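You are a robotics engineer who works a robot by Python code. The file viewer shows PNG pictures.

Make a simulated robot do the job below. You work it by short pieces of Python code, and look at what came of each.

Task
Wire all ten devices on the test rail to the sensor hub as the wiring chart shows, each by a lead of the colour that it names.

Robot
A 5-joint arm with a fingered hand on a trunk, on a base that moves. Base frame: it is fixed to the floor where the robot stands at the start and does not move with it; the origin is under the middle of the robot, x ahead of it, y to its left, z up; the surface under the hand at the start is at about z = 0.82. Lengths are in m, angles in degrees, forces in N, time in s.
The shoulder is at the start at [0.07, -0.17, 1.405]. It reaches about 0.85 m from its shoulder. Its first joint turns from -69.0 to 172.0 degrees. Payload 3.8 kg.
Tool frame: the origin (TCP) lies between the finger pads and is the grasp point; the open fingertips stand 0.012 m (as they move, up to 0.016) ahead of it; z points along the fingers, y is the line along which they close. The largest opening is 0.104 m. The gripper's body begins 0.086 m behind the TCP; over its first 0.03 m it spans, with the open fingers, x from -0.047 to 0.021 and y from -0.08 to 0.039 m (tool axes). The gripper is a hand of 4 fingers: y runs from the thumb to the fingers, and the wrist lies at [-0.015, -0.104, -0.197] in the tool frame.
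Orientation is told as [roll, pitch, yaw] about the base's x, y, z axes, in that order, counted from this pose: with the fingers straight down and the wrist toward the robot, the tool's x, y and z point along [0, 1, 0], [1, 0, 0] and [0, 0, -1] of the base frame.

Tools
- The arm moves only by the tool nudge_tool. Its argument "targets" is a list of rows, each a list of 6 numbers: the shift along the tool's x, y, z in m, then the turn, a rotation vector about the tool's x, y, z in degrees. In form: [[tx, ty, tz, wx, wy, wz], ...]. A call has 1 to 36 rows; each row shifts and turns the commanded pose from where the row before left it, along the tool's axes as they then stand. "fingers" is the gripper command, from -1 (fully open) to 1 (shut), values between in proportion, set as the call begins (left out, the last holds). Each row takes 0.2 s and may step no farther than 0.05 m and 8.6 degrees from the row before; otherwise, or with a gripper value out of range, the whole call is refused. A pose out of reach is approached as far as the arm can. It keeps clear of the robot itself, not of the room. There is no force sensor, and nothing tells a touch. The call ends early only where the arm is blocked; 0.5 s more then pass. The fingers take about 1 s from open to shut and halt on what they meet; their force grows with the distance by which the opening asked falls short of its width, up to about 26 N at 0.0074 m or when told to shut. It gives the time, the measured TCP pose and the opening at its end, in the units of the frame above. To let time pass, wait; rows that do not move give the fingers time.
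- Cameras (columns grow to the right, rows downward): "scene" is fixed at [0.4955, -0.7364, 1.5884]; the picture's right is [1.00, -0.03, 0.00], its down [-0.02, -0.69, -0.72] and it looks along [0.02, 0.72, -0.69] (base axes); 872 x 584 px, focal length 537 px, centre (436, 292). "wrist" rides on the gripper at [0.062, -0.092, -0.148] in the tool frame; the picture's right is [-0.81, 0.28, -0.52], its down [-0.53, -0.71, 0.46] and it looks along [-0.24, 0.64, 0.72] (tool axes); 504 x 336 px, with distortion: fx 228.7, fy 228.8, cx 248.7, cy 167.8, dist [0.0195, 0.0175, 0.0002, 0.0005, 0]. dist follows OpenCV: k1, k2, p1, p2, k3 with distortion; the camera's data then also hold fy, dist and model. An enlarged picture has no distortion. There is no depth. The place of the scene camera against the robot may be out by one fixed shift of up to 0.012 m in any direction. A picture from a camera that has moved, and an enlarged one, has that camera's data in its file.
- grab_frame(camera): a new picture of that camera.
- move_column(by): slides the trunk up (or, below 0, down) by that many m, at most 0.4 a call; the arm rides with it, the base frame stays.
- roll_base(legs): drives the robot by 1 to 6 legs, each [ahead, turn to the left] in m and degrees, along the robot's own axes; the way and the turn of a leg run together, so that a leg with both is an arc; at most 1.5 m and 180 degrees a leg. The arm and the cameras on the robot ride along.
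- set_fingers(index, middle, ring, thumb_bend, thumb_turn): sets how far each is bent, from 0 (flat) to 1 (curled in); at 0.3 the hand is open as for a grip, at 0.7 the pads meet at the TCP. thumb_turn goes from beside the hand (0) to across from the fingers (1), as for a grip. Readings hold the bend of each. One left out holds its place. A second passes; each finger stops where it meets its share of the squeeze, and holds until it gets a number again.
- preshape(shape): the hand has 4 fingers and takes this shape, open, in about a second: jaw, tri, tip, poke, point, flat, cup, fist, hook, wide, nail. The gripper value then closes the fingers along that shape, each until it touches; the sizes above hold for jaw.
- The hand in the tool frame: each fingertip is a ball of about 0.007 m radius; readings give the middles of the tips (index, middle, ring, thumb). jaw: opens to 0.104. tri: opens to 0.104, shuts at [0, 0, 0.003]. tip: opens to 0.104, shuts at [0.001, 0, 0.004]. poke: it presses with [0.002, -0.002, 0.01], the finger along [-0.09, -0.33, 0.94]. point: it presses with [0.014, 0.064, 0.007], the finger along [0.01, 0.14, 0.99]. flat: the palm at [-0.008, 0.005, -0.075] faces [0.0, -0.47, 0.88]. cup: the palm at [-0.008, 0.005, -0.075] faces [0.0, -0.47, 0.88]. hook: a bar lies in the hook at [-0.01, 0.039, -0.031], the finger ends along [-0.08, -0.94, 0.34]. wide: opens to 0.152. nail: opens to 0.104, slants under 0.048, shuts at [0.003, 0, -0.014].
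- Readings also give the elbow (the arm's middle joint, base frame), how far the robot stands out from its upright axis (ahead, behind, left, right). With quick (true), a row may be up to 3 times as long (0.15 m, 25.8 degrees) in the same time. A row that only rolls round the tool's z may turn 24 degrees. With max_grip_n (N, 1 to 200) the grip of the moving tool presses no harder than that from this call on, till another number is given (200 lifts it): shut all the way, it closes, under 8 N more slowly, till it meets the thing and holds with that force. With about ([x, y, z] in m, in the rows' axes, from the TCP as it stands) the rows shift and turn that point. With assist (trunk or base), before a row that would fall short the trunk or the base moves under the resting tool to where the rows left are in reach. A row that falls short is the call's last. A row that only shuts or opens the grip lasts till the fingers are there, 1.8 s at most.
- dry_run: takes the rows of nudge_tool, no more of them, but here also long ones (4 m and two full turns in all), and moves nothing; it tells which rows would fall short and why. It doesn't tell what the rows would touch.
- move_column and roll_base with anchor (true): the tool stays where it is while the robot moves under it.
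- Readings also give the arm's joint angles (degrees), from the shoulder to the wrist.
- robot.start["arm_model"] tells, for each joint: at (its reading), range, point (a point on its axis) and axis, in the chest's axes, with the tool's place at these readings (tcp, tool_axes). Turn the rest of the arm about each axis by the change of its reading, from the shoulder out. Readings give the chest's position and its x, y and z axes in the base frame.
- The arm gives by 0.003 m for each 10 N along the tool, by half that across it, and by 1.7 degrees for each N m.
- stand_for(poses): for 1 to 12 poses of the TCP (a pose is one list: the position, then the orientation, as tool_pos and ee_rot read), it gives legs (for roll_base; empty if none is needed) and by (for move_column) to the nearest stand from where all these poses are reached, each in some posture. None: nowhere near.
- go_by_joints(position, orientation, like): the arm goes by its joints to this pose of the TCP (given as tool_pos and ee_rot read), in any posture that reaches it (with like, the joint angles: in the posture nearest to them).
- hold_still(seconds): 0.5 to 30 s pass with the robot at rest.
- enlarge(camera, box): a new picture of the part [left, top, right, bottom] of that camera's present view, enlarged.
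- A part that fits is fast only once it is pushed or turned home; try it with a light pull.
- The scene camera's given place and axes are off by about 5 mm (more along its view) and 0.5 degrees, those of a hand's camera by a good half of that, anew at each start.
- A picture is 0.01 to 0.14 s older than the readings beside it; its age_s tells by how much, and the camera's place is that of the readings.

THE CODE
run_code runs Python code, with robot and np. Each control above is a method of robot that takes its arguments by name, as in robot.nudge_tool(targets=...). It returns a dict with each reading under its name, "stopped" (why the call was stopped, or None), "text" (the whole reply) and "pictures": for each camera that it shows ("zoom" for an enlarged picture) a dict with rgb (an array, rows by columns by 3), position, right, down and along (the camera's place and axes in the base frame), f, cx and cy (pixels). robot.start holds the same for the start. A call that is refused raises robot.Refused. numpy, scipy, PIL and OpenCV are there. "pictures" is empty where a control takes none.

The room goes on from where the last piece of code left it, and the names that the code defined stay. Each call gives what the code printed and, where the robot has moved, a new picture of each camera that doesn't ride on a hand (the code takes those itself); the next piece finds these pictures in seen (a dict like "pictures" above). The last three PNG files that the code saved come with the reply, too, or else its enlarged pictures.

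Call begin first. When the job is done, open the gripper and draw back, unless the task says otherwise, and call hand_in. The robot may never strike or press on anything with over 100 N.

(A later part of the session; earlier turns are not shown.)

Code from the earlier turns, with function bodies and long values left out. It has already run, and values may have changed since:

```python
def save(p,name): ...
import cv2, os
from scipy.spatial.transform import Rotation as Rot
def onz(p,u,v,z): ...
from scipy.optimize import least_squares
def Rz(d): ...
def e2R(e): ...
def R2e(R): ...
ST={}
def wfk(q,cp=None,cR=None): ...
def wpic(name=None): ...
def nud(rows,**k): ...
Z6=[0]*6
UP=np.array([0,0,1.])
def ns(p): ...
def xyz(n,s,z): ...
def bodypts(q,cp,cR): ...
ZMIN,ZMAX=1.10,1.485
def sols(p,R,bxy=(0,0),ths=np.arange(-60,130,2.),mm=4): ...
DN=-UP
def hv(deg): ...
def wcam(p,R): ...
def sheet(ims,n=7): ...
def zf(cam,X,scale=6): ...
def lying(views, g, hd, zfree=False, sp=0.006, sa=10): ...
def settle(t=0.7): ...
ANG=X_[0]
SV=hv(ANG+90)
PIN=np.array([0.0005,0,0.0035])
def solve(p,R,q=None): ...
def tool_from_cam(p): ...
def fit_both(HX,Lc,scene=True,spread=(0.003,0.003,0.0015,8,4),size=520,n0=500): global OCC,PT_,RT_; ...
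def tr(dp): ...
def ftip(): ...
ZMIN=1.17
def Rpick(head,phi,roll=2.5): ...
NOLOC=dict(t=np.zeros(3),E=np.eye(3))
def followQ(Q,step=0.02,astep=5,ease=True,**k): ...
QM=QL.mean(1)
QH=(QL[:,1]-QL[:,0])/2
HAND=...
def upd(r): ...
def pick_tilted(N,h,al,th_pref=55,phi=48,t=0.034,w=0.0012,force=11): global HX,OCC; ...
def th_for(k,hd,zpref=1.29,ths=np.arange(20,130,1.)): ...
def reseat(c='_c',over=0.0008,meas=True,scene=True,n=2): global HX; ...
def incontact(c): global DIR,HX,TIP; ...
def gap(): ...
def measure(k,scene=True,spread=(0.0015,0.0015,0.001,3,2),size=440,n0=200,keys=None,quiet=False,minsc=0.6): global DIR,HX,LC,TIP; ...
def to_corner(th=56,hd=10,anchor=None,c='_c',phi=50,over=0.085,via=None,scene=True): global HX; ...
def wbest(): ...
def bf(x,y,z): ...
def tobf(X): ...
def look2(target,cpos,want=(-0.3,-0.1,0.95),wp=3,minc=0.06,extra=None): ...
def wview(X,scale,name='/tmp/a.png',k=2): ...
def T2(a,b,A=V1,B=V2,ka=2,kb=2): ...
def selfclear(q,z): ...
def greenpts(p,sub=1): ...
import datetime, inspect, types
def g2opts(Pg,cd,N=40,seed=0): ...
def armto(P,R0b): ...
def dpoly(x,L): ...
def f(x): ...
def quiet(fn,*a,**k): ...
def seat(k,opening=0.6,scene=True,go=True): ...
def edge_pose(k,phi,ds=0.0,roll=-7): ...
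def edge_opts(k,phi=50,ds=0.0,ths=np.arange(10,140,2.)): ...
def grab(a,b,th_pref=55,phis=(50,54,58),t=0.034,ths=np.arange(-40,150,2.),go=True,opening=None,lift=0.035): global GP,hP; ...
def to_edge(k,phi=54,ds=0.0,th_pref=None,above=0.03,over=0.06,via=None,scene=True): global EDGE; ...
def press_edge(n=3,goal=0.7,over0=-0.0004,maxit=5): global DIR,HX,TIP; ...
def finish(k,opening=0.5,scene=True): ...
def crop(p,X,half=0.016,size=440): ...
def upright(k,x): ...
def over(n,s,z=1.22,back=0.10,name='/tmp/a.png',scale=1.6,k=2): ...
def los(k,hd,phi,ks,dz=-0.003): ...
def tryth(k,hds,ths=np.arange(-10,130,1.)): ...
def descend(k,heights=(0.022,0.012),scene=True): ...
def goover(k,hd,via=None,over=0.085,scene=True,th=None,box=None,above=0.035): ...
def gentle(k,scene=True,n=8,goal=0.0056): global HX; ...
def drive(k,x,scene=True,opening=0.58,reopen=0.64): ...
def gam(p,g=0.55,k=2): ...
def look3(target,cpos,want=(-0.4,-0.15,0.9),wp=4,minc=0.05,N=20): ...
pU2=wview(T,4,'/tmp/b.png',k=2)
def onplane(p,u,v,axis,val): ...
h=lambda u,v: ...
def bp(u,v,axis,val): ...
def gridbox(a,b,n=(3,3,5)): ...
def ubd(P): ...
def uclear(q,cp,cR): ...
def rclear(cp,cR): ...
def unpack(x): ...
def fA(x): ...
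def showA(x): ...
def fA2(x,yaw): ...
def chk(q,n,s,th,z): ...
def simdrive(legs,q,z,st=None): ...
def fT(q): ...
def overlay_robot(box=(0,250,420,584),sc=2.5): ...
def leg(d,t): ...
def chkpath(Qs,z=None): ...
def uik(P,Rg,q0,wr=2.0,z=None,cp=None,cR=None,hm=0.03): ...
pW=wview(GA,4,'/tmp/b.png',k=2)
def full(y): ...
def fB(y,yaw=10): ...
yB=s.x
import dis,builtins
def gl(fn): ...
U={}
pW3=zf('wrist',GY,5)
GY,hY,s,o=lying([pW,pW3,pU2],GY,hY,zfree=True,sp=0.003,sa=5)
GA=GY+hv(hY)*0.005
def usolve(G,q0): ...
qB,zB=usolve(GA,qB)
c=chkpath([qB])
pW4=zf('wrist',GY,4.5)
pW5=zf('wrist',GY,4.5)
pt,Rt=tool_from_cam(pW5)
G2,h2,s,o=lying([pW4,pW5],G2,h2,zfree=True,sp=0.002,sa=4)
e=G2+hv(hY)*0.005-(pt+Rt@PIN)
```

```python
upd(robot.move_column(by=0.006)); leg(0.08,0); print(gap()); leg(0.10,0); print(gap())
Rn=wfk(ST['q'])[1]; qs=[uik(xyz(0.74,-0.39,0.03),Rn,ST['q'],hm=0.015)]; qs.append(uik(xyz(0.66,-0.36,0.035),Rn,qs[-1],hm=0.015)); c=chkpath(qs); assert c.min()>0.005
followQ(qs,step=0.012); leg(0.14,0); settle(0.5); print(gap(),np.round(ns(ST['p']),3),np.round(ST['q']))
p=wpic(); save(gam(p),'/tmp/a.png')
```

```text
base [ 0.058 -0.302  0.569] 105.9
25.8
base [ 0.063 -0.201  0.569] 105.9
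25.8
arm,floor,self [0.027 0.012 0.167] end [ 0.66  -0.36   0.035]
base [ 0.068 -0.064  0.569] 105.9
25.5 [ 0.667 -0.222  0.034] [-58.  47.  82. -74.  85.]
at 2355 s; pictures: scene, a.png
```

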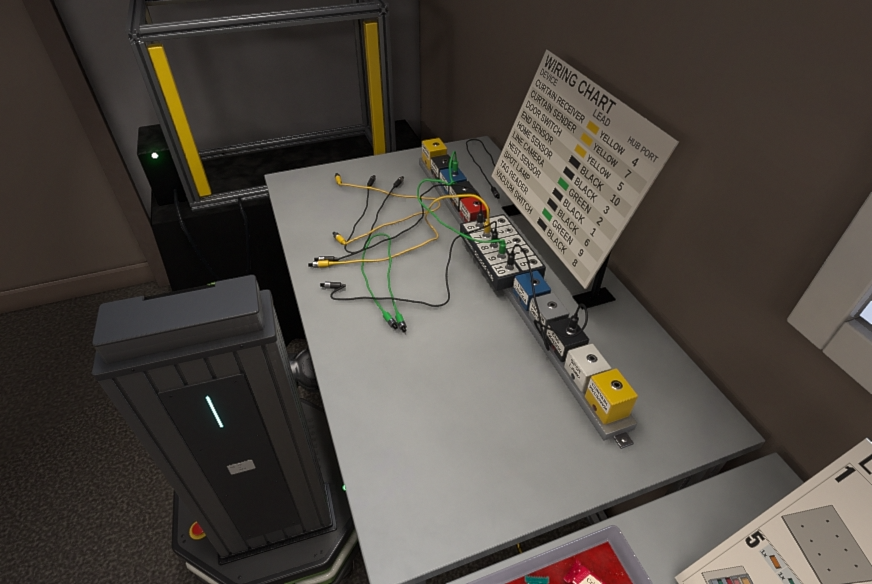

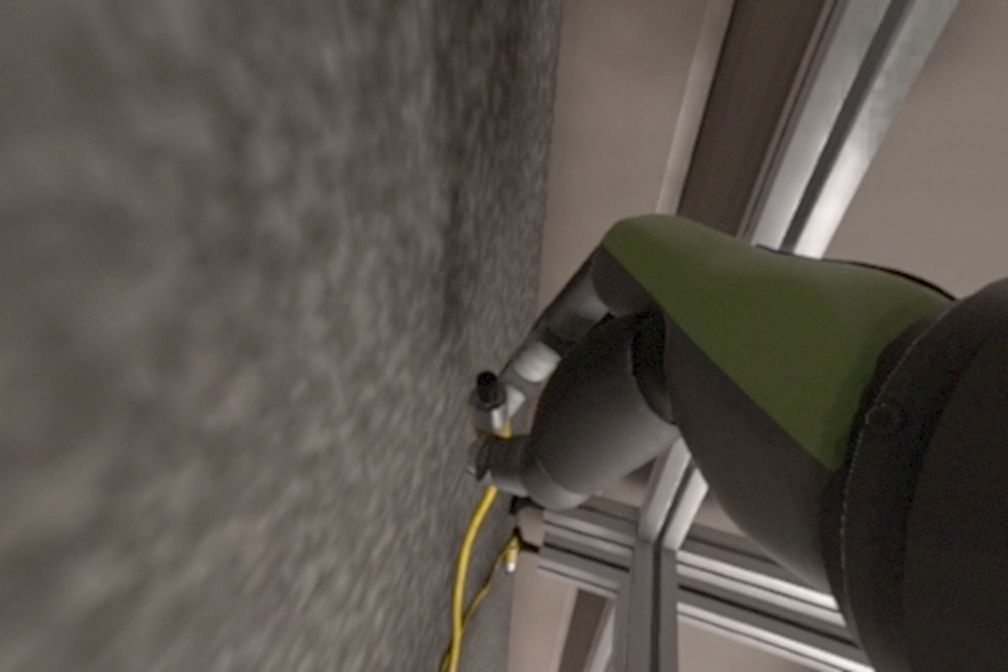

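```python
Rn=wfk(ST['q'])[1]; qs=[uik(xyz(0.63,-0.20,0.022),Rn,ST['q'],hm=0.015)]; c=chkpath(qs); followQ(qs,step=0.012)
upd(robot.move_column(by=float(-min(ns(ST['p'])[2]-0.012,ST['cp'][2]-0.549)))); nud([Z6]*3,fingers=0.45); upd(robot.move_column(by=0.03)); settle(0.5)
pa=zf('wrist',ST['p']-UP*0.03,3); Gq=ST['p']+ST['R']@PIN; Gq[2]=0.0071; GY,hY,s,o=lying([pa],Gq-0.005*SV,ANG+95,sp=0.008,sa=20); print(np.round(ns(GY),4),hY-ANG,s,ST['cp'][2]); save(np.hstack([o[0],cv2.resize(gam(pa,0.6,1),(660,440))]),'/tmp/a.png')
def uopts(G,hd,phi,bxy=None,ths=np.arange(70,112,2.)):
    R=Rpick(hd,phi); out=[]; bxy=ST['cp'][:2] if bxy is None else bxy; global ZMIN,ZMAX
    keep=ZMIN,ZMAX; ZMIN,ZMAX=0.555,0.66
    try: L=sols(G-R@PIN,R,bxy,ths=ths,mm=5)
    finally: ZMIN,ZMAX=keep
    for th,z,q,g in L:
        cp=np.r_[bxy,z]; out.append((th,z,q,g,uclear(q,cp,Rz(th)).min(),min(rclear(cp,Rz(th))),selfclear(q,z)[len(HAND)+2:].min()))
    return out
for hd in (hY,hY+180):
    for phi in (80,90,100):
        for o_ in uopts(GY,hd,phi)[::2]: print(round(hd-ANG),phi,'th',o_[0],'z %.3f'%o_[1],np.round(o_[2]),np.round(o_[3:],3))
```

```text
arm,floor,self [0.098 0.011 0.14 ] end [ 0.63  -0.2    0.022]
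[ 0.6301 -0.2072  0.0071] 107.63835862489447 [1.17] 0.5868
108 80 th 70.0 z 0.560 [-50.  62.  86.  -9.  95.] [1.975 0.106 0.013 0.119]
108 80 th 74.0 z 0.593 [-47.  55.  77.  -4.  91.] [1.868 0.073 0.019 0.106]
108 80 th 78.0 z 0.627 [-43.  49.  67.   2.  87.] [1.833 0.04  0.025 0.093]
108 90 th 72.0 z 0.571 [-49.  60.  89. -22.  89.] [1.554 0.096 0.016 0.114]
108 90 th 76.0 z 0.619 [-43.  50.  77. -15.  81.] [1.257 0.047 0.022 0.096]
at 2361 s; pictures: scene, a.png
```

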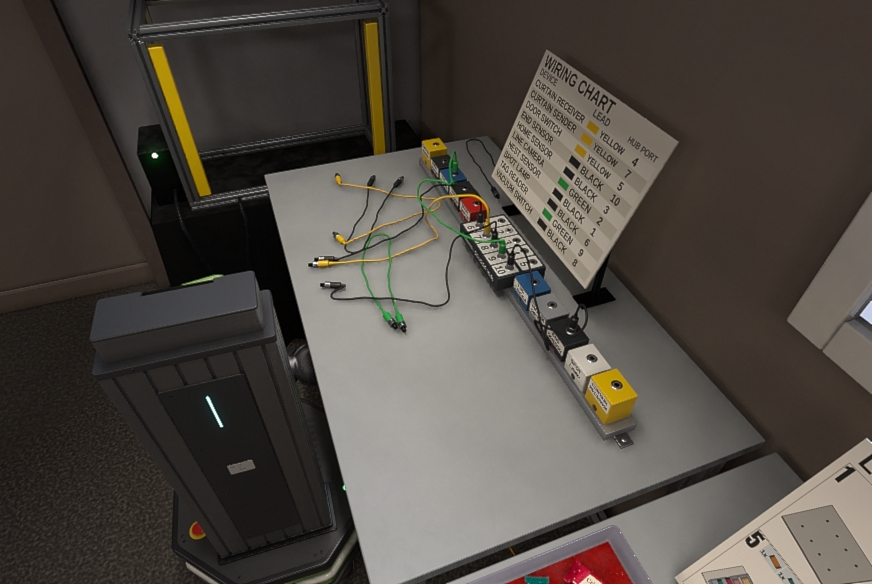

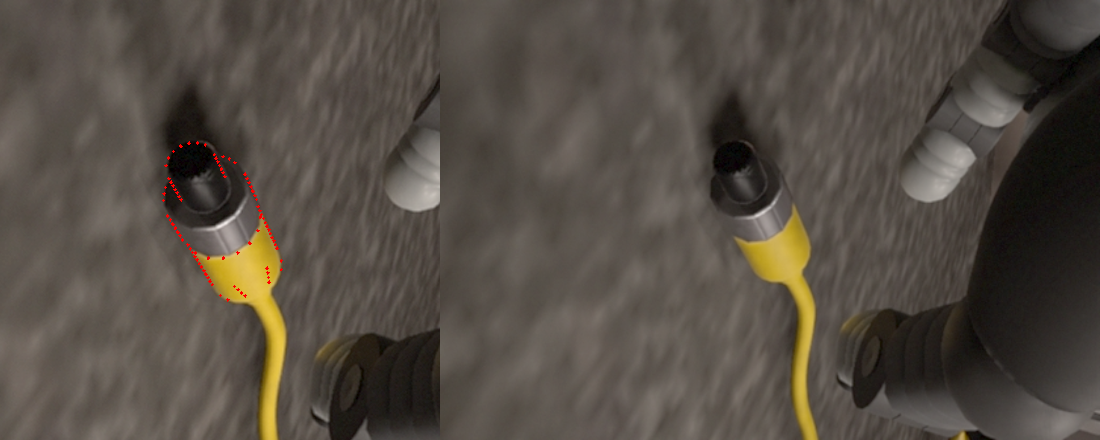

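```python
L=uopts(GY,hY,90,ths=[74.]); th,z,q=L[0][:3]; print(th,z,q)
upd(robot.move_column(by=float(z+0.03-ST['cp'][2]))); Rg=Rpick(hY,90); qup=uik(GY+UP*0.07,Rg,q,cp=np.r_[ST['cp'][:2],ST['cp'][2]],cR=Rz(th)); c=chkpath([qup]); assert c.min()>0.02
simdrive([(0,th-ST['th'])],qup,ST['cp'][2])
followQ([qup],step=0.03); upd(robot.preshape(shape='tri')); nud([Z6],fingers=0.4,max_grip_n=15); leg(0,th-ST['th'])
q,z=solve(GY-Rg@PIN,Rg,q); print(np.round(q),z); upd(robot.move_column(by=float(z+0.025-ST['cp'][2]))); followQ([q]); settle(0.5)
pa=zf('wrist',GY,4); pt,Rt=tool_from_cam(pa); G2,h2,s,o=lying([pa],GY,hY,sp=0.008,sa=12); e=G2+hv(h2)*0.005-(pt+Rt@PIN); print(s,np.round(ns(G2),4),h2-hY,'pinch->goal',np.round(ns(e)*1000,1)); save(o[0],'/tmp/a.png')
```

```text
74.0 0.5934449282253421 [-46.4594  54.9729  83.8887 -18.9455  84.8142]
arm,floor,self [0.044 0.043 0.139] end [0.62  0.111 0.077]
(0, np.float64(-31.926506482363706)) -> 0.069 -0.065 th 74.0 arm,floor,self,trunk,column,base [0.042 0.064 0.163 0.019 0.035 0.215] max s 0.14
base [ 0.069 -0.065  0.624] 74.5
[-46.  54.  83. -18.  84.] 0.5980295174422802
[1.2] [ 0.631  -0.2097  0.0071] -1.2735348400690754 pinch->goal [ -1.2   2.7 -27.3]
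at 2374 s; pictures: scene, a.png
```

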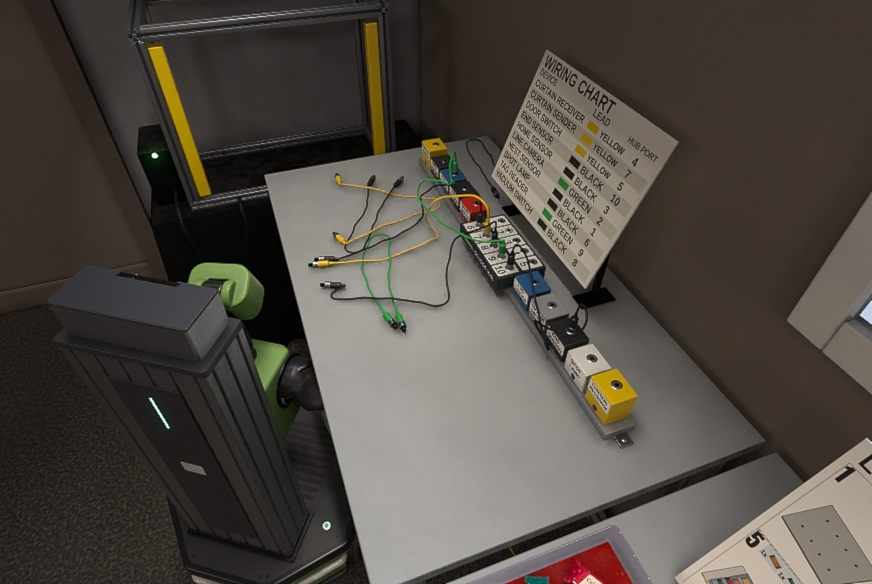

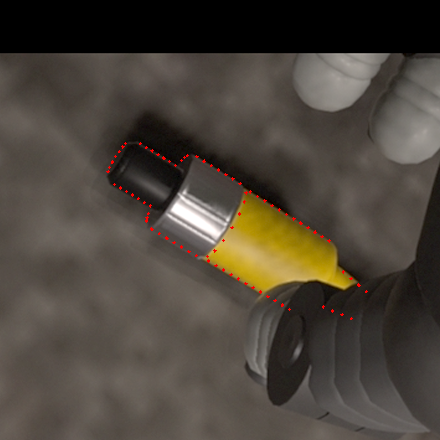

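```python
tr(e*[1,1,0]); upd(robot.move_column(by=-0.02)); settle(0.5)
pa=zf('wrist',G2,4); pt,Rt=tool_from_cam(pa); G2,h2,s,o=lying([pa],G2,h2,sp=0.003,sa=3); e=G2+hv(h2)*0.005-(pt+Rt@PIN); print(s,'pinch->goal',np.round(ns(e)*1000,1))
upd(robot.move_column(by=float(e[2]-0.0012))); nud([Z6],fingers=1,max_grip_n=16); upd(robot.move_column(by=0.008)); upd(robot.move_column(by=0.02)); settle(0.5)
print(np.round(np.array(ST['r']['fingertips'])*1000,1)); HX=np.array([0.028,0.002,0,90,0.]); hh,s,o2,(tip,d),vw=fit_both(HX,NOLOC,False,(0.003,0.003,0.001,6,6),440,400); print(np.round(hh*[1000,1000,1000,1,1],1),s); HX=hh; save(sheet(o+o2,2),'/tmp/a.png')
```

```text
[1.3] pinch->goal [-0.1  0.1 -8.2]
[[  9.8   7.9   4.3]
 [-10.4   7.6   3. ]
 [-25.8  -4.1 -66. ]
 [ -0.6 -16.1   2.3]]
[25.2  5.5 -2.6 91.2  3.1] [0.98]
at 2381 s; pictures: scene, a.png
```

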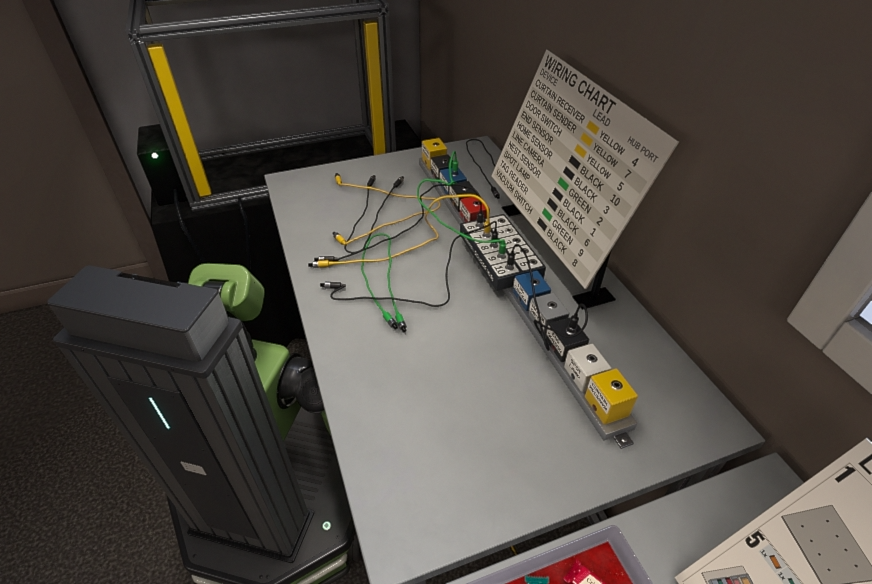

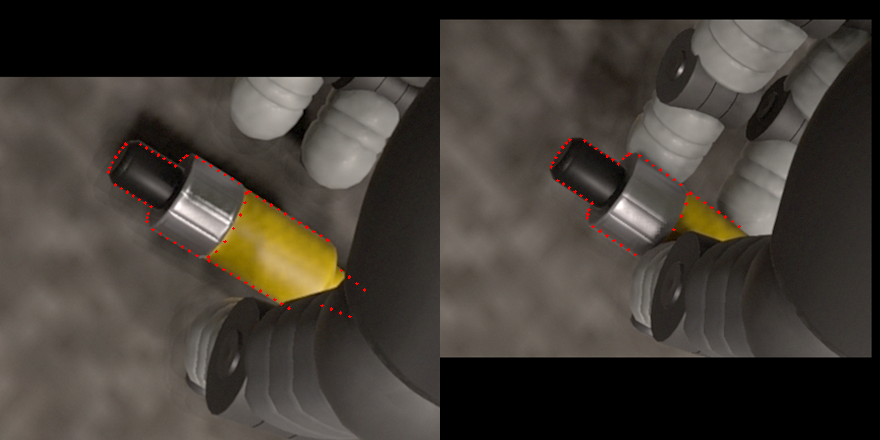

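```python
def upath(pts,hm=0.05,wg=3.0):
    q=ST['q'].copy(); Q=[]; p0=wfk(q)[0]; ga=wfk(q)[1].T@DN; z=ST['cp'][2]
    for P,gt in pts:
        n=max(1,int(np.ceil(np.linalg.norm(P-p0)/0.03))); gt=np.array(gt,float); gt/=np.linalg.norm(gt)
        for t in np.linspace(0,1,n+1)[1:]:
            g=ga+(gt-ga)*t; g/=np.linalg.norm(g); pt=p0+(P-p0)*t; q0=q
            def f_(x):
                p,R=wfk(x); sc=selfclear(x,z); return np.r_[(p-pt)*60,(R.T@DN-g)*wg,(x-q0)*0.03,np.minimum(uclear(x,ST['cp'],ST['cR'])-hm,0)*60,np.minimum(np.r_[sc[:len(HAND)],sc[len(HAND)+3:]]-0.03,0)*60,np.maximum(np.abs(x-QM)-(QH-8),0)*0.3]
            q=least_squares(f_,q0).x; Q.append(q)
        p,R=wfk(q); print(' wp',np.round(ns(p),3),np.round(q),'g',np.round(R.T@DN,2)); p0=P; ga=gt
    return Q
Q=upath([(xyz(0.6,0.0,0.07),(-0.2,0,1)),(xyz(0.55,0.16,0.2),(-0.5,0,0.85))],hm=0.04); c=chkpath(Q[::2]+[Q[-1]]); assert c.min()>0.015
followQ(Q,step=0.015); settle(0.5); print(np.round(np.array(ST['r']['fingertips'])*1000,1)); p=wpic(); save(gam(p),'/tmp/a.png')
```

```text
wp [ 0.6   -0.001  0.07 ] [-30.  40.  99. -34.  74.] g [-0.24 -0.08  0.97]
 wp [0.551 0.158 0.201] [-18.  27. 121. -54.  79.] g [-0.56 -0.07  0.82]
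arm,floor,self [0.045 0.025 0.035] end [0.551 0.158 0.201]
[[  9.3   9.3   4.4]
 [ -5.6   6.7   3. ]
 [-25.8  -4.1 -66. ]
 [  0.9 -14.1   1.5]]
at 2390 s; pictures: scene, a.png
```

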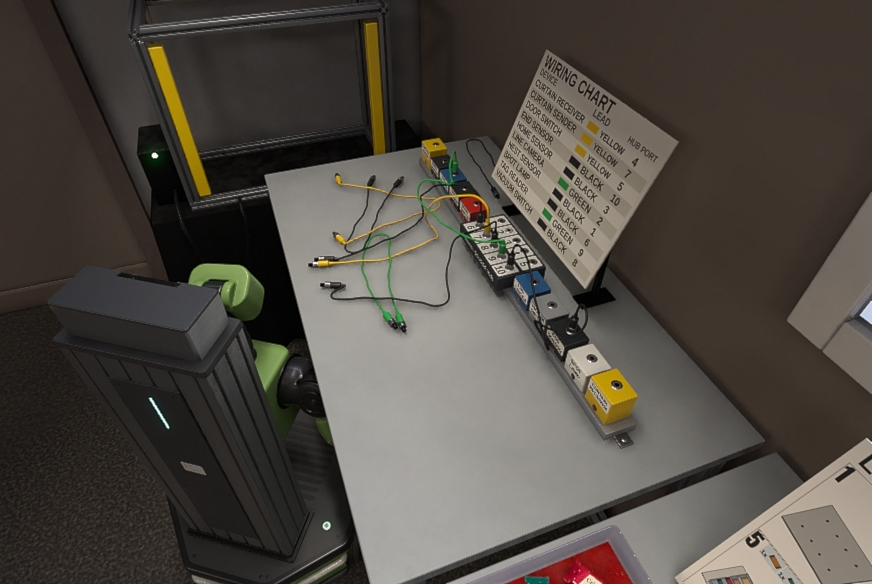

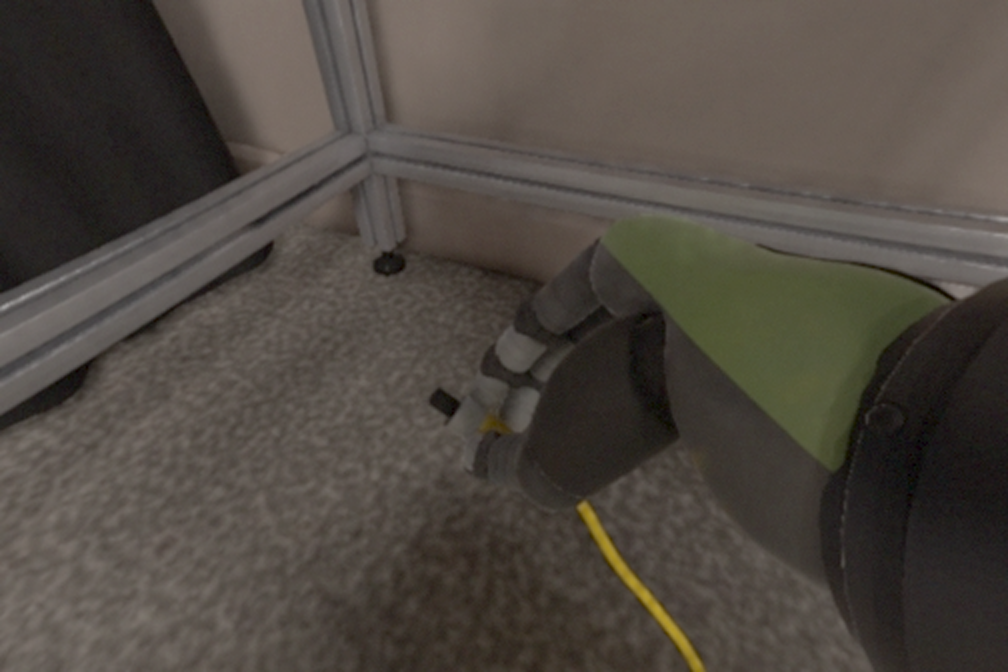

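```python
Q=upath([(bf(0.50,-0.25,0.40),(-0.8,0,0.6)),(bf(0.50,-0.22,0.60),(-0.95,0,0.2))],hm=0.04); c=chkpath(Q[::2]+[Q[-1]]); assert c.min()>0.015
followQ(Q,step=0.02); settle(0.5); print(np.round(np.array(ST['r']['fingertips'])*1000,1))
st=simdrive([(-0.1,0),(0,-30),(-0.42,0)],ST['q'],ST['cp'][2]); p=wpic(); save(gam(p),'/tmp/a.png')
```

```text
wp [0.56  0.212 0.396] [ -9.  38. 137. -58. 105.] g [-0.87 -0.13  0.48]
 wp [0.533 0.238 0.598] [ -3.  86. 137. -27. 164.] g [-0.98 -0.13  0.14]
arm,floor,self [0.045 0.189 0.054] end [0.533 0.238 0.598]
[[  8.2   3.    4.1]
 [ -7.1   0.2   2.3]
 [-24.3  -3.6 -64.9]
 [  0.9  -4.9   2.1]]
(-0.1, 0) -> 0.014 -0.148 th 74.5 arm,floor,self,trunk,column,base [0.045 0.51  0.284 0.022 0.079 0.173] max s 0.25
(0, -30) -> 0.014 -0.148 th 44.5 arm,floor,self,trunk,column,base [-0.067  0.51   0.284  0.054  0.135  0.171] max s 0.15
(-0.42, 0) -> -0.364 -0.332 th 44.5 arm,floor,self,trunk,column,base [-0.087  0.51   0.284  0.073  0.217  0.186] max s -0.12
at 2395 s; pictures: scene, a.png
```

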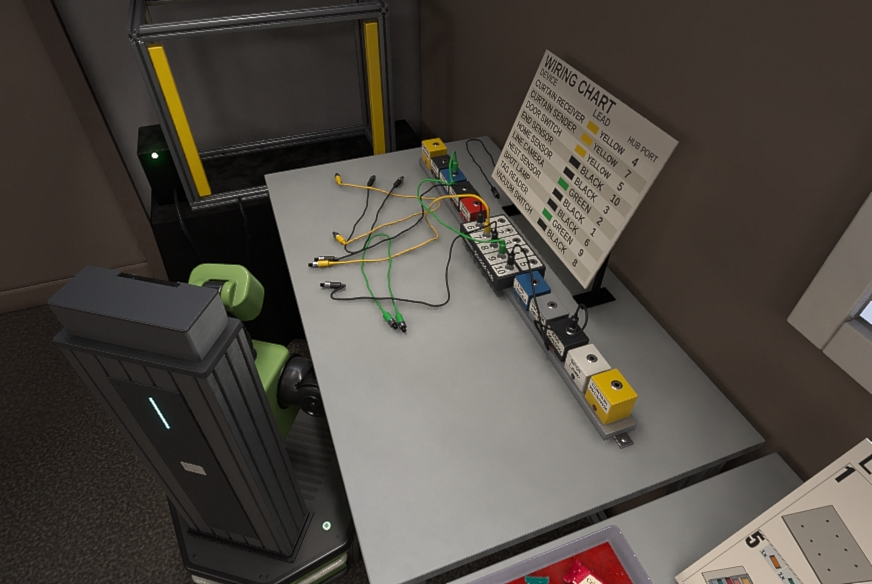

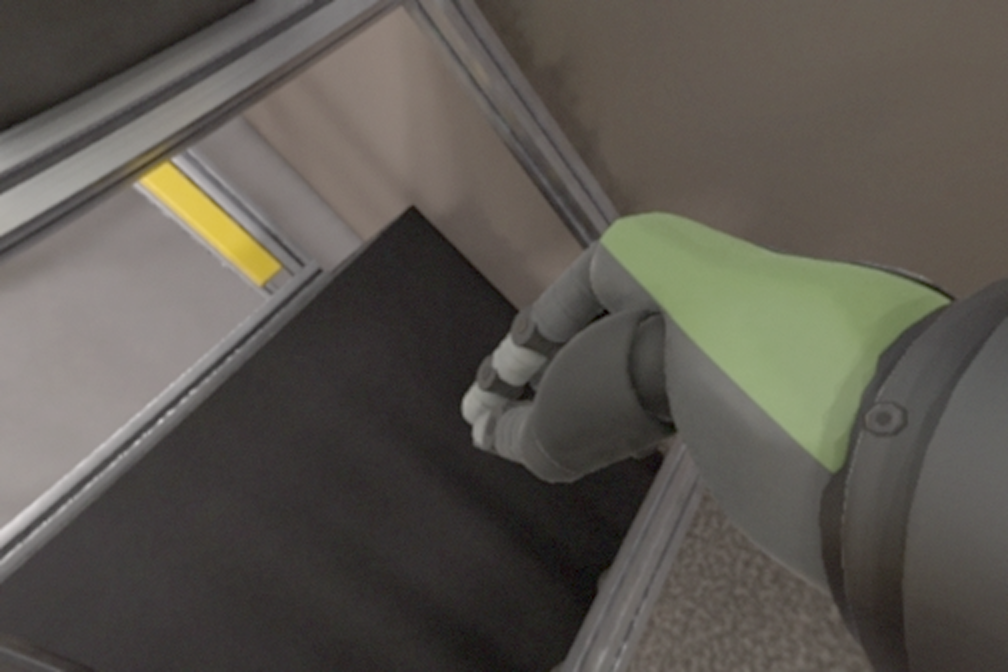

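```python
nud([Z6],fingers=0.3); Qb=Q[::-1][1:8]; followQ(Qb,step=0.03)
q=look3(xyz(0.58,0.0,0.0),xyz(0.5,0.0,0.55),minc=0.03); followQ([q],step=0.03); settle(0.5); pF=wview(xyz(0.58,0,0),1.2,'/tmp/a.png')
```

```text
look (np.float64(0.23757261915830677), array([  -5.3419,   13.9984,  139.8366, -111.    , -110.1497]), np.float64(0.04419609385698718)) cam [ 0.43  -0.006  0.407]
Traceback (most recent call last):
  File "code302", line 2, in <module>
    q=look3(xyz(0.58,0.0,0.0),xyz(0.5,0.0,0.55),minc=0.03); followQ([q],step=0.03); settle(0.5); pF=wview(xyz(0.58,0,0),1.2,'/tmp/a.png')
                                                            ~~~~~~~^^^^^^^^^^^^^^^
  File "code45", line 23, in followQ
    r=nud(rows_from([wfk(f(t)) for t in T[i:i+36]],*wfk(ST['q'])),**k)
  File "code8", line 1, in nud
    def nud(rows,**k): return upd(robot.nudge_tool(targets=[list(map(float,r)) for r in rows],**k))
                                  ~~~~~~~~~~~~~~~~^^^^^^^^^^^^^^^^^^^^^^^^^^^^^^^^^^^^^^^^^^^^^^^^
Refused: row 1 steps farther than a row can; nothing moved
at 2407 s; pictures: scene
```

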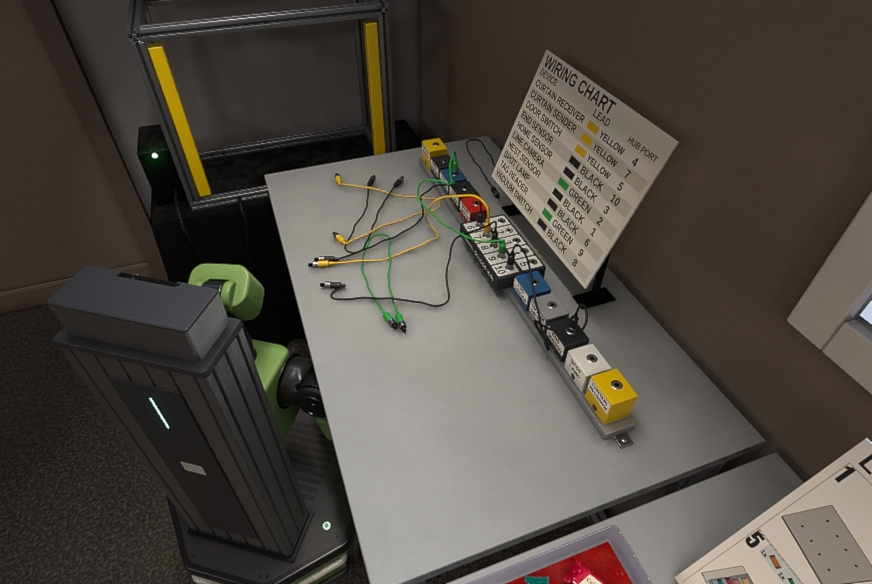

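```python
settle(0.5); print(np.round(ST['q']),np.round(ns(ST['p']),3),np.round(chk(ST['q'],*ns(ST['cp'])[:2],ST['th'],ST['cp'][2]),3)); pF=wview(xyz(0.58,0,0),1.0,'/tmp/a.png')
```

```text
[ -7.  22. 139. -93. -38.] [0.544 0.097 0.284] [0.044 0.232 0.105 0.019 0.076 0.224 0.162]
at 2408 s; pictures: scene, a.png
```

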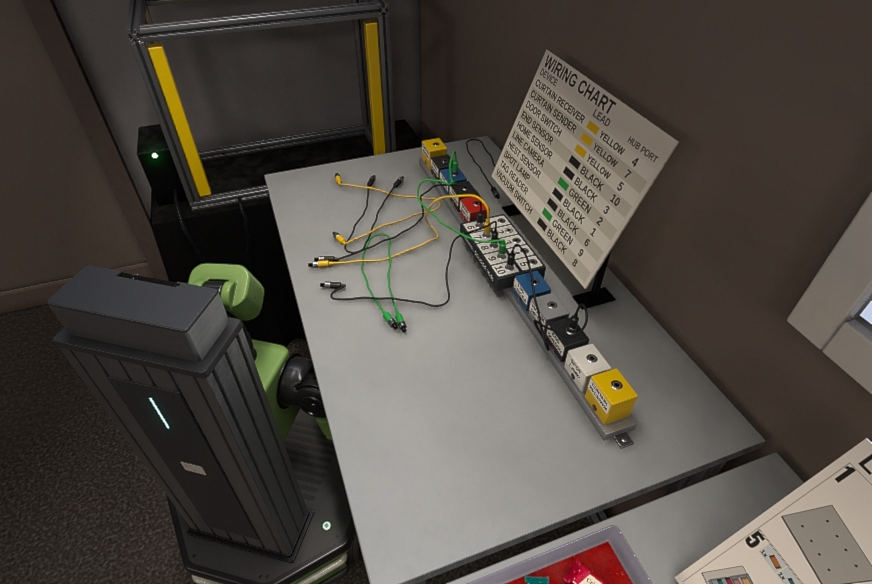

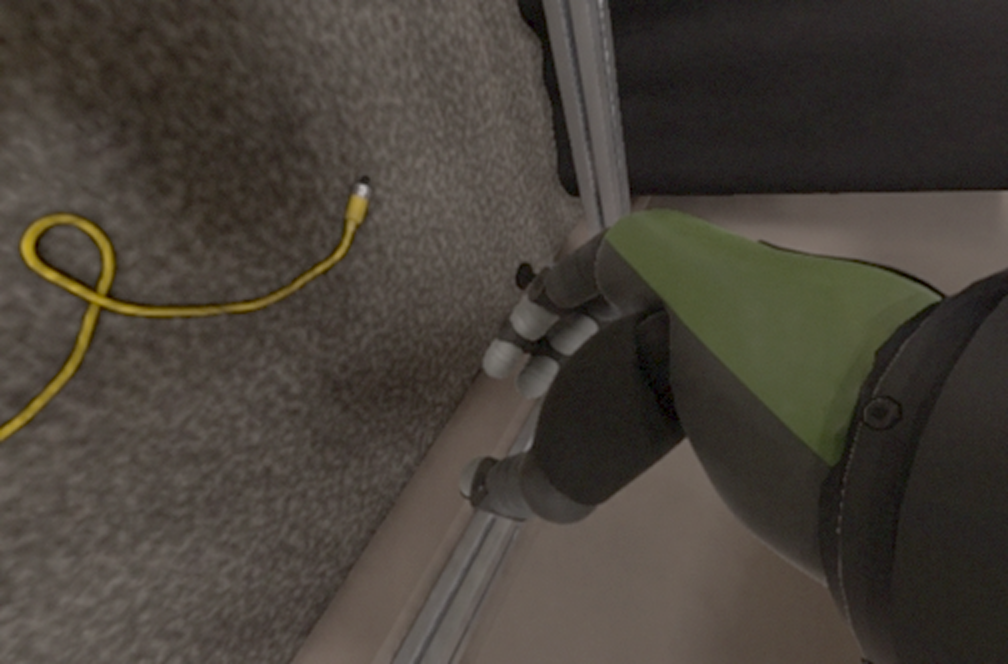

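```python
t_=onz(pF,*h(365,178),0.007); r_=onz(pF,*h(353,222),0.007); d=t_-r_; hY=np.degrees(np.arctan2(d[1],d[0])); GY=t_-0.033*hv(hY)
pa=zf('wrist',GY,5); GY,hY,s,o=lying([pa],GY,hY,sp=0.008,sa=12); print(np.round(ns(GY),4),hY,s,[np.round(ns(onz(pF,*h(u,v),0.002))[:2],2) for u,v in ((60,215),(100,300),(0,437))])
upd(robot.preshape(shape='nail')); ims=[]
for fv in (0.0,0.2,0.4,0.5,0.6,0.7,0.8):
    nud([Z6]*3,fingers=fv); print(fv,ST['r']['opening'],ST['r']['bend'],np.round(np.array(ST['r']['fingertips'])*1000,1).tolist())
    if fv in (0.4,0.7): settle(0.5); ims.append(gam(zf('wrist',ST['p'],3),0.5,1))
nud([Z6]*3,fingers=0.4); save(np.hstack(ims),'/tmp/a.png')
```

```text
[0.5843 0.2572 0.007 ] 138.8188946080454 [1.7] [array([0.46, 0.09]), array([0.51, 0.06]), array([ 0.54, -0.03])]
0.0 0.0526 [0.57, 0.93, 0.95, 0.38, 1.0] [[0.0, 31.5, -11.1], [-9.7, -4.4, -47.2], [-24.7, -7.0, -55.6], [0.3, -33.2, -11.0]]
0.2 0.0417 [0.64, 0.93, 0.95, 0.42, 1.0] [[1.8, 27.3, -13.3], [-9.7, -4.4, -47.2], [-24.7, -7.0, -55.6], [0.4, -27.2, -14.2]]
0.4 0.0315 [0.7, 0.93, 0.95, 0.5, 1.0] [[2.3, 22.8, -13.4], [-9.7, -4.4, -47.2], [-24.7, -7.0, -55.6], [2.3, -24.7, -14.7]]
0.5 0.0256 [0.71, 0.93, 0.95, 0.5, 1.0] [[1.7, 20.1, -13.2], [-9.7, -4.4, -47.2], [-24.7, -7.0, -55.6], [2.4, -21.4, -15.1]]
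0.6 0.021 [0.72, 0.93, 0.95, 0.5, 1.0] [[3.7, 16.7, -13.5], [-9.7, -4.4, -47.2], [-24.7, -6.9, -56.2], [1.2, -18.6, -14.3]]
0.7 0.0169 [0.73, 0.93, 0.95, 0.5, 1.0] [[3.2, 15.1, -14.3], [-9.7, -4.4, -47.2], [-25.2, -6.9, -55.1], [1.8, -15.4, -15.3]]
0.8 0.0106 [0.74, 0.93, 0.95, 0.5, 1.0] [[3.5, 11.7, -13.9], [-9.7, -4.4, -47.2], [-25.2, -6.9, -55.1], [1.5, -14.2, -15.4]]
at 2420 s; pictures: scene, a.png
```

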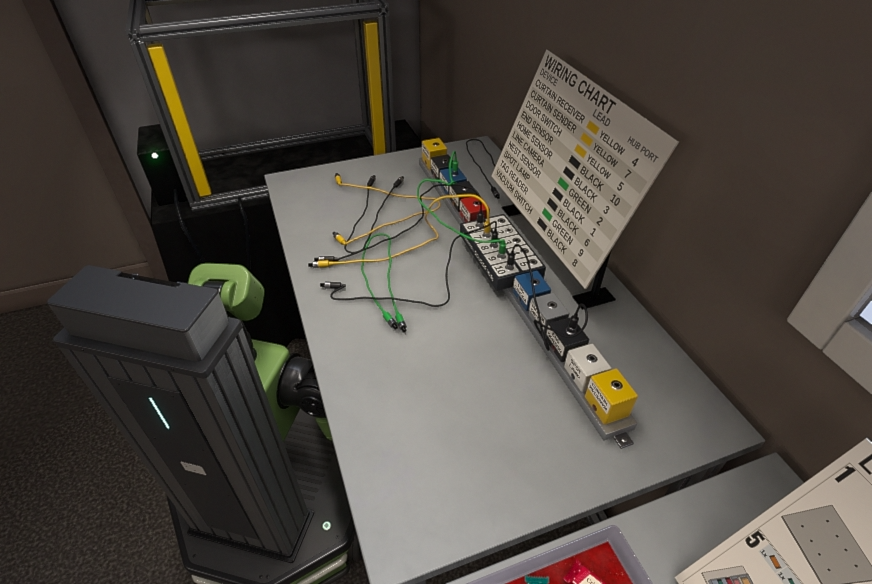

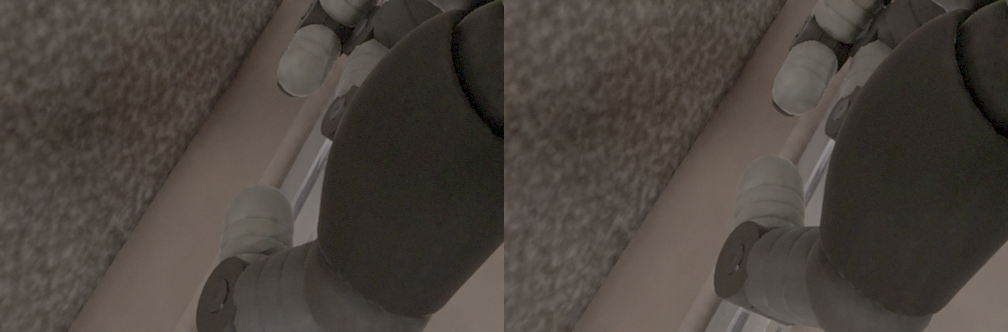

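```python
PIN_TIP=PIN.copy(); PIN_NAIL=np.array([0.0025,0,-0.0143]); PIN=PIN_NAIL.copy()
for phi in (90,80,70,60):
    for o_ in uopts(GY,hY,phi,ths=np.arange(66,112,3.)): print(phi,'th',o_[0],'z %.3f'%o_[1],np.round(o_[2]),np.round(o_[3:],3))
```

```text
90 th 90.0 z 0.557 [  1.  24.  83. -59.  46.] [ 3.194  0.109  0.046 -0.022]
90 th 93.0 z 0.581 [ -0.  26.  78. -54.  50.] [ 4.063  0.084  0.046 -0.009]
90 th 96.0 z 0.602 [ -2.  27.  74. -49.  54.] [5.089 0.064 0.042 0.01 ]
90 th 99.0 z 0.619 [ -4.  29.  70. -46.  57.] [6.279 0.048 0.039 0.029]
90 th 102.0 z 0.633 [ -6.  30.  67. -42.  61.] [8.036 0.035 0.036 0.046]
90 th 105.0 z 0.645 [ -7.  31.  64. -39.  65.] [10.259  0.024  0.033  0.062]
90 th 108.0 z 0.654 [ -9.  32.  61. -37.  69.] [14.06   0.016  0.031  0.076]
80 th 69.0 z 0.586 [ 17.   4.  62. -44.  24.] [ 0.755  0.081  0.012 -0.055]
60 th 111.0 z 0.590 [-29.  44.  70.  -8. 107.] [0.961 0.079 0.022 0.09 ]
at 2420 s; pictures: none, as the robot has not moved
```

```python
th=99.; z,q=uopts(GY,hY,90,ths=[th])[0][1:3]; Rg=Rpick(hY,90,0)
qup=uik(GY+UP*0.10,Rg,q,cR=Rz(th)); qmid=np.array([-12,32,110,-70,30.]); c=chkpath([qmid]); simdrive([(0,th-ST['th'])],qmid,ST['cp'][2]); assert c.min()>0.02
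followQ([qmid],step=0.03); leg(0,th-ST['th']); c=chkpath([qup]); assert c.min()>0.02; followQ([qup],step=0.03)
q,z=solve(GY-Rg@PIN,Rg,q); print(np.round(q),z,ST['cp'][2]); upd(robot.move_column(by=float(z+0.022-ST['cp'][2]))); c=chkpath([q]); nud([Z6]*2,fingers=0.5,max_grip_n=5); followQ([q]); settle(0.5)
pa=zf('wrist',GY,4); pt,Rt=tool_from_cam(pa); G2,h2,s,o=lying([pa],GY,hY,sp=0.008,sa=12); e=G2+hv(h2)*0.001-(pt+Rt@PIN); print(s,np.round(ns(G2),4),h2-hY,'pinch->goal',np.round(ns(e)*1000,1)); save(o[0],'/tmp/a.png')
```

```text
arm,floor,self [0.044 0.128 0.068] end [0.616 0.057 0.141]
(0, np.float64(24.467679495692522)) -> 0.070 -0.065 th 99.0 arm,floor,self,trunk,column,base [0.044 0.128 0.072 0.021 0.039 0.22 ] max s 0.32
base [ 0.07  -0.065  0.623] 99.4
arm,floor,self [0.044 0.093 0.072] end [0.582 0.261 0.107]
[ -9.  32.  83. -53.  62.] 0.5745449435790687 0.6226
arm,floor,self [0.072 0.    0.087] end [0.585 0.255 0.013]
[1.31] [0.5837 0.2576 0.007 ] 0.12580641403960158 pinch->goal [ -0.8  -1.3 -22.1]
at 2433 s; pictures: scene, a.png
```

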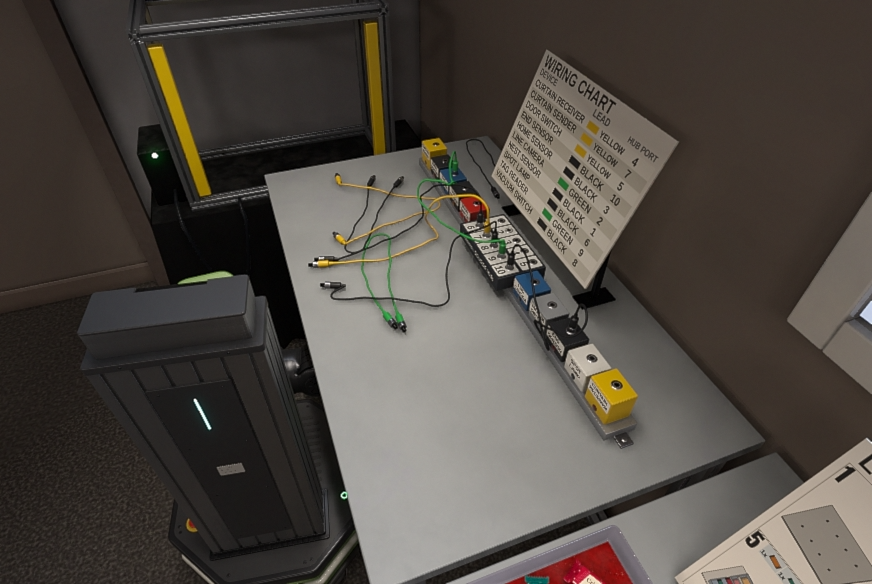

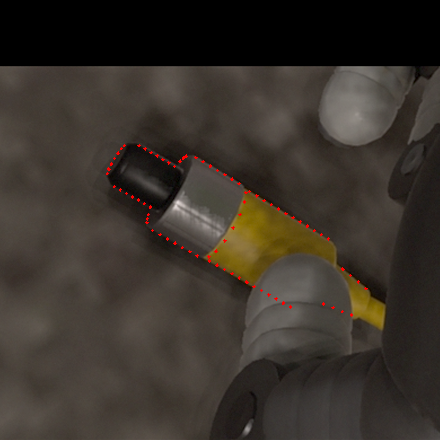

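```python
def pz():
    settle(0.5); pa=zf('wrist',G2,4); pt,Rt=tool_from_cam(pa); G3,h3,s,o=lying([pa],G2,h2,sp=0.002,sa=2); e=G3-(pt+Rt@PIN); print('trunk %.4f'%ST['cp'][2],'axis-pinch',np.round(ns(e)*1000,1),s,ftip()); return o
upd(robot.move_column(by=-0.016)); pz()
for i in range(4): upd(robot.move_column(by=-0.0015)); o=pz()
nud([Z6],fingers=1,max_grip_n=5); settle(0.5); print(gap(),ftip()); upd(robot.move_column(by=0.008)); upd(robot.move_column(by=0.012)); settle(0.5)
HX=np.array([0.032,0.0,0,90,0.]); hh,s,o2,(tip,d),vw=fit_both(HX,NOLOC,False,(0.003,0.004,0.001,10,6),440,600); print(np.round(hh*[1000,1000,1000,1,1],1),s); HX=hh; print('w',wbest(),gap(),ftip()); save(sheet(o+o2,2),'/tmp/a.png')
```

```text
trunk 0.5798 axis-pinch [-1.4 -2.3 -5. ] [1.19] [  2.3  21.1 -13.7   1.5 -20.7 -14.8]
trunk 0.5798 axis-pinch [-0.4 -2.2 -4.9] [1.22] [  2.3  21.1 -13.7   1.5 -20.7 -14.8]
trunk 0.5780 axis-pinch [-0.5 -2.2 -3.7] [1.26] [  2.3  21.1 -13.7   1.5 -20.7 -14.8]
trunk 0.5780 axis-pinch [-1.4 -2.4 -0.9] [1.21] [  2.3  21.1 -13.7   1.5 -20.7 -14.8]
trunk 0.5738 axis-pinch [-1.2 -2.6  0.4] [1.28] [  2.4  20.1 -13.7   1.5 -20.7 -14.8]
24.2 [  4.   10.8 -13.4   3.8 -13.4 -14.9]
[31.   1.9 -0.1 88.7 -0.8] [1.06]
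w 0.4 24.2 [  4.   10.8 -13.4   1.8 -13.4 -15.3]
at 2443 s; pictures: scene, a.png
```

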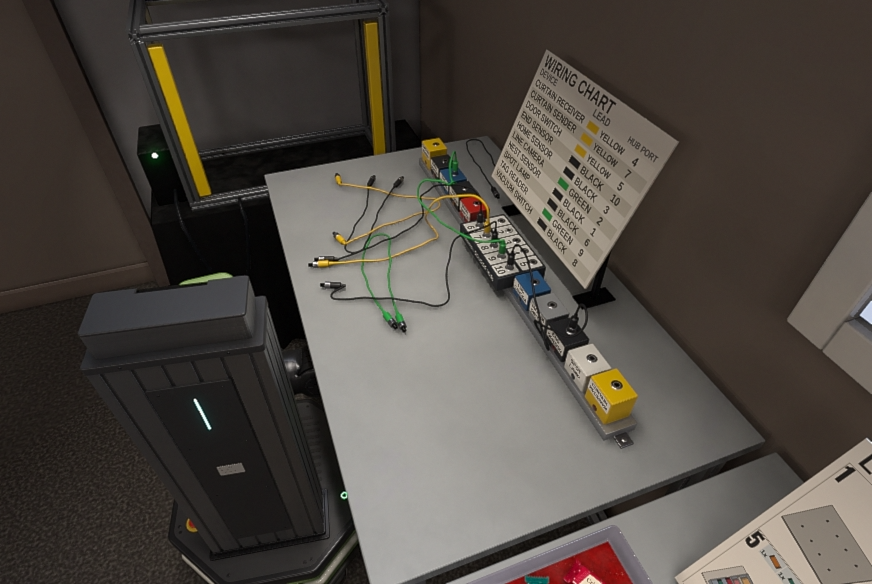

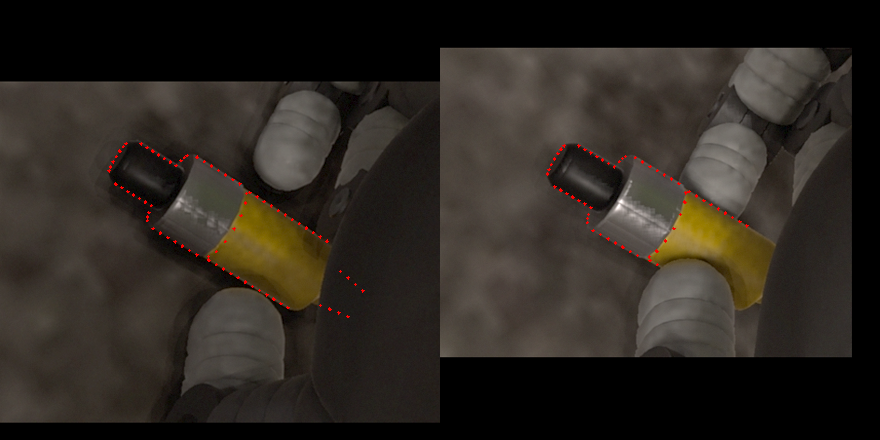

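```python
def chkhold(spread=(0.002,0.002,0.001,25,6),n0=500):
    global HX
    settle(0.5); hh,s,o,_,vw=fit_both(HX,NOLOC,False,spread,440,n0)
    if s[0]>0.6: HX=hh
    print('  hold',np.round(hh*[1000,1000,1000,1,1],1),s,'w',wbest(),'gap',gap(),ftip()); return o
nud([Z6],fingers=1,max_grip_n=9); o=chkhold(spread=(0.002,0.002,0.001,6,6),n0=300)
Q=upath([(xyz(0.58,0.22,0.2),(-0.5,0,0.85))],hm=0.04); c=chkpath(Q[::2]+[Q[-1]]); assert c.min()>0.005; followQ(Q,step=0.02); o+=chkhold()
Q=upath([(xyz(0.56,0.2,0.42),(-0.8,0,0.6))],hm=0.04); c=chkpath(Q[::2]+[Q[-1]]); assert c.min()>0.015; followQ(Q,step=0.02); o+=chkhold()
save(sheet(o,len(o)),'/tmp/a.png')
```

```text
hold [31.8  0.  -1.5 86.6  4.4] [1.0] w 0.1 gap 25.7 [  3.5  11.4 -14.    4.  -14.3 -15.1]
 wp [0.58  0.221 0.199] [-30.  59. 125. -84. 133.] g [-0.45 -0.07  0.89]
arm,floor,self [ 0.075 -0.     0.081] end [0.58  0.221 0.199]
Traceback (most recent call last):
  File "code308", line 7, in <module>
    Q=upath([(xyz(0.58,0.22,0.2),(-0.5,0,0.85))],hm=0.04); c=chkpath(Q[::2]+[Q[-1]]); assert c.min()>0.005; followQ(Q,step=0.02); o+=chkhold()
                                                                                             ^^^^^^^^^^^^^
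AssertionError
at 2444 s; pictures: scene, 4313_zoom.png
```

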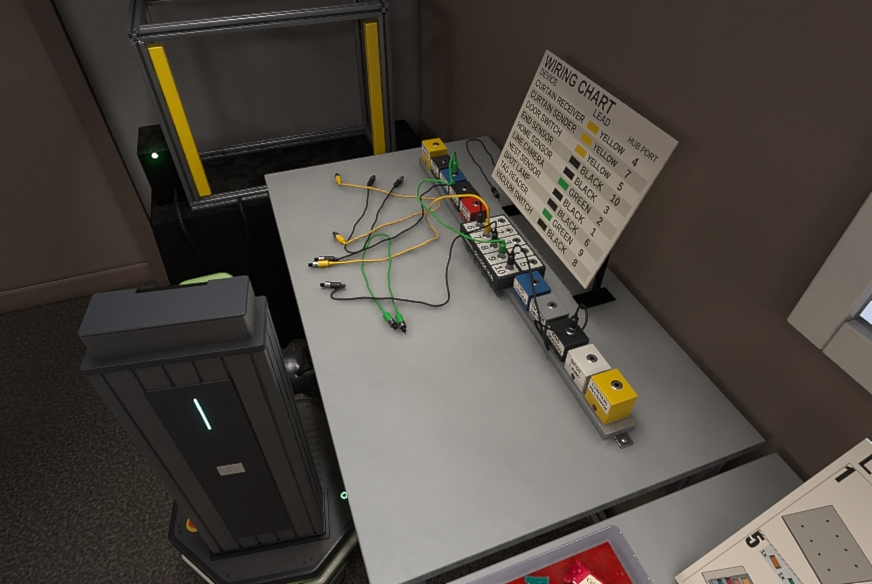

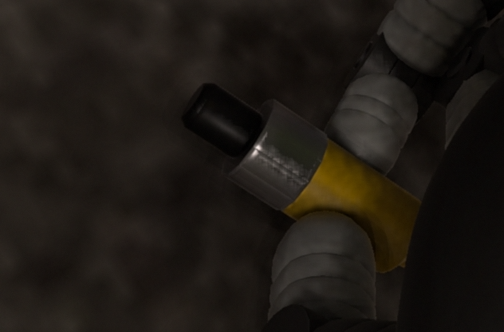

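```python
Rn=wfk(ST['q'])[1]; qo=np.array([-14,28,112,-55,75.]); print(tobf(wfk(qo)[0]),np.round(wfk(qo)[1].T@DN,2)); c=chkpath([qo])
st=simdrive([(0,76-ST['th']),(-0.1,0),(0,-28),(-0.55,0)],qo,ST['cp'][2])
```

```text
[ 0.462 -0.312  0.133] [-0.45 -0.07  0.89]
arm,floor,self [ 0.069 -0.     0.028] end [0.452 0.341 0.133]
(0, np.float64(-23.363421703452957)) -> 0.070 -0.065 th 76.0 arm,floor,self,trunk,column,base [0.075 0.12  0.028 0.021 0.04  0.222] max s 0.35
(-0.1, 0) -> 0.016 -0.149 th 76.0 arm,floor,self,trunk,column,base [0.075 0.12  0.028 0.024 0.076 0.17 ] max s 0.16
(0, -28) -> 0.016 -0.149 th 48.0 arm,floor,self,trunk,column,base [0.065 0.12  0.028 0.052 0.13  0.17 ] max s 0.07
(-0.55, 0) -> -0.463 -0.419 th 48.0 arm,floor,self,trunk,column,base [0.068 0.12  0.028 0.076 0.212 0.178] max s -0.16
at 2444 s; pictures: none, as the robot has not moved
```

```python
upd(robot.move_column(by=0.02)); followQ([qo],step=0.015); o=chkhold()
leg(0,76-ST['th']); leg(-0.1,0); leg(0,-28); o+=chkhold(); leg(-0.42,0); o+=chkhold(); print(np.round(ns(ST['p']),3))
p=wpic(); save(np.vstack([cv2.resize(sheet(o,3),(1008,336)),gam(p)]),'/tmp/a.png')
```

```text
hold [30.8  0.5 -1.2 85.6  0.7] [0.96] w 0.4 gap 25.4 [  3.5  11.4 -14.    1.9 -14.  -14.4]
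base [ 0.071 -0.066  0.611] 76.0
base [ 0.015 -0.149  0.611] 75.9
base [ 0.015 -0.149  0.611] 48.3
  hold [31.4  0.7 -1.1 89.4  2.7] [1.05] w -0.8 gap 23.9 [  2.3   9.7 -13.4   3.5 -14.2 -15.4]
base [-0.352 -0.36   0.612] 48.7
  hold [30.9  2.2 -0.2 90.3  2.8] [1.06] w -0.5 gap 23.9 [  2.3   9.7 -13.4   3.5 -14.2 -15.4]
[ 0.206 -0.4    0.152]
at 2459 s; pictures: scene, a.png
```

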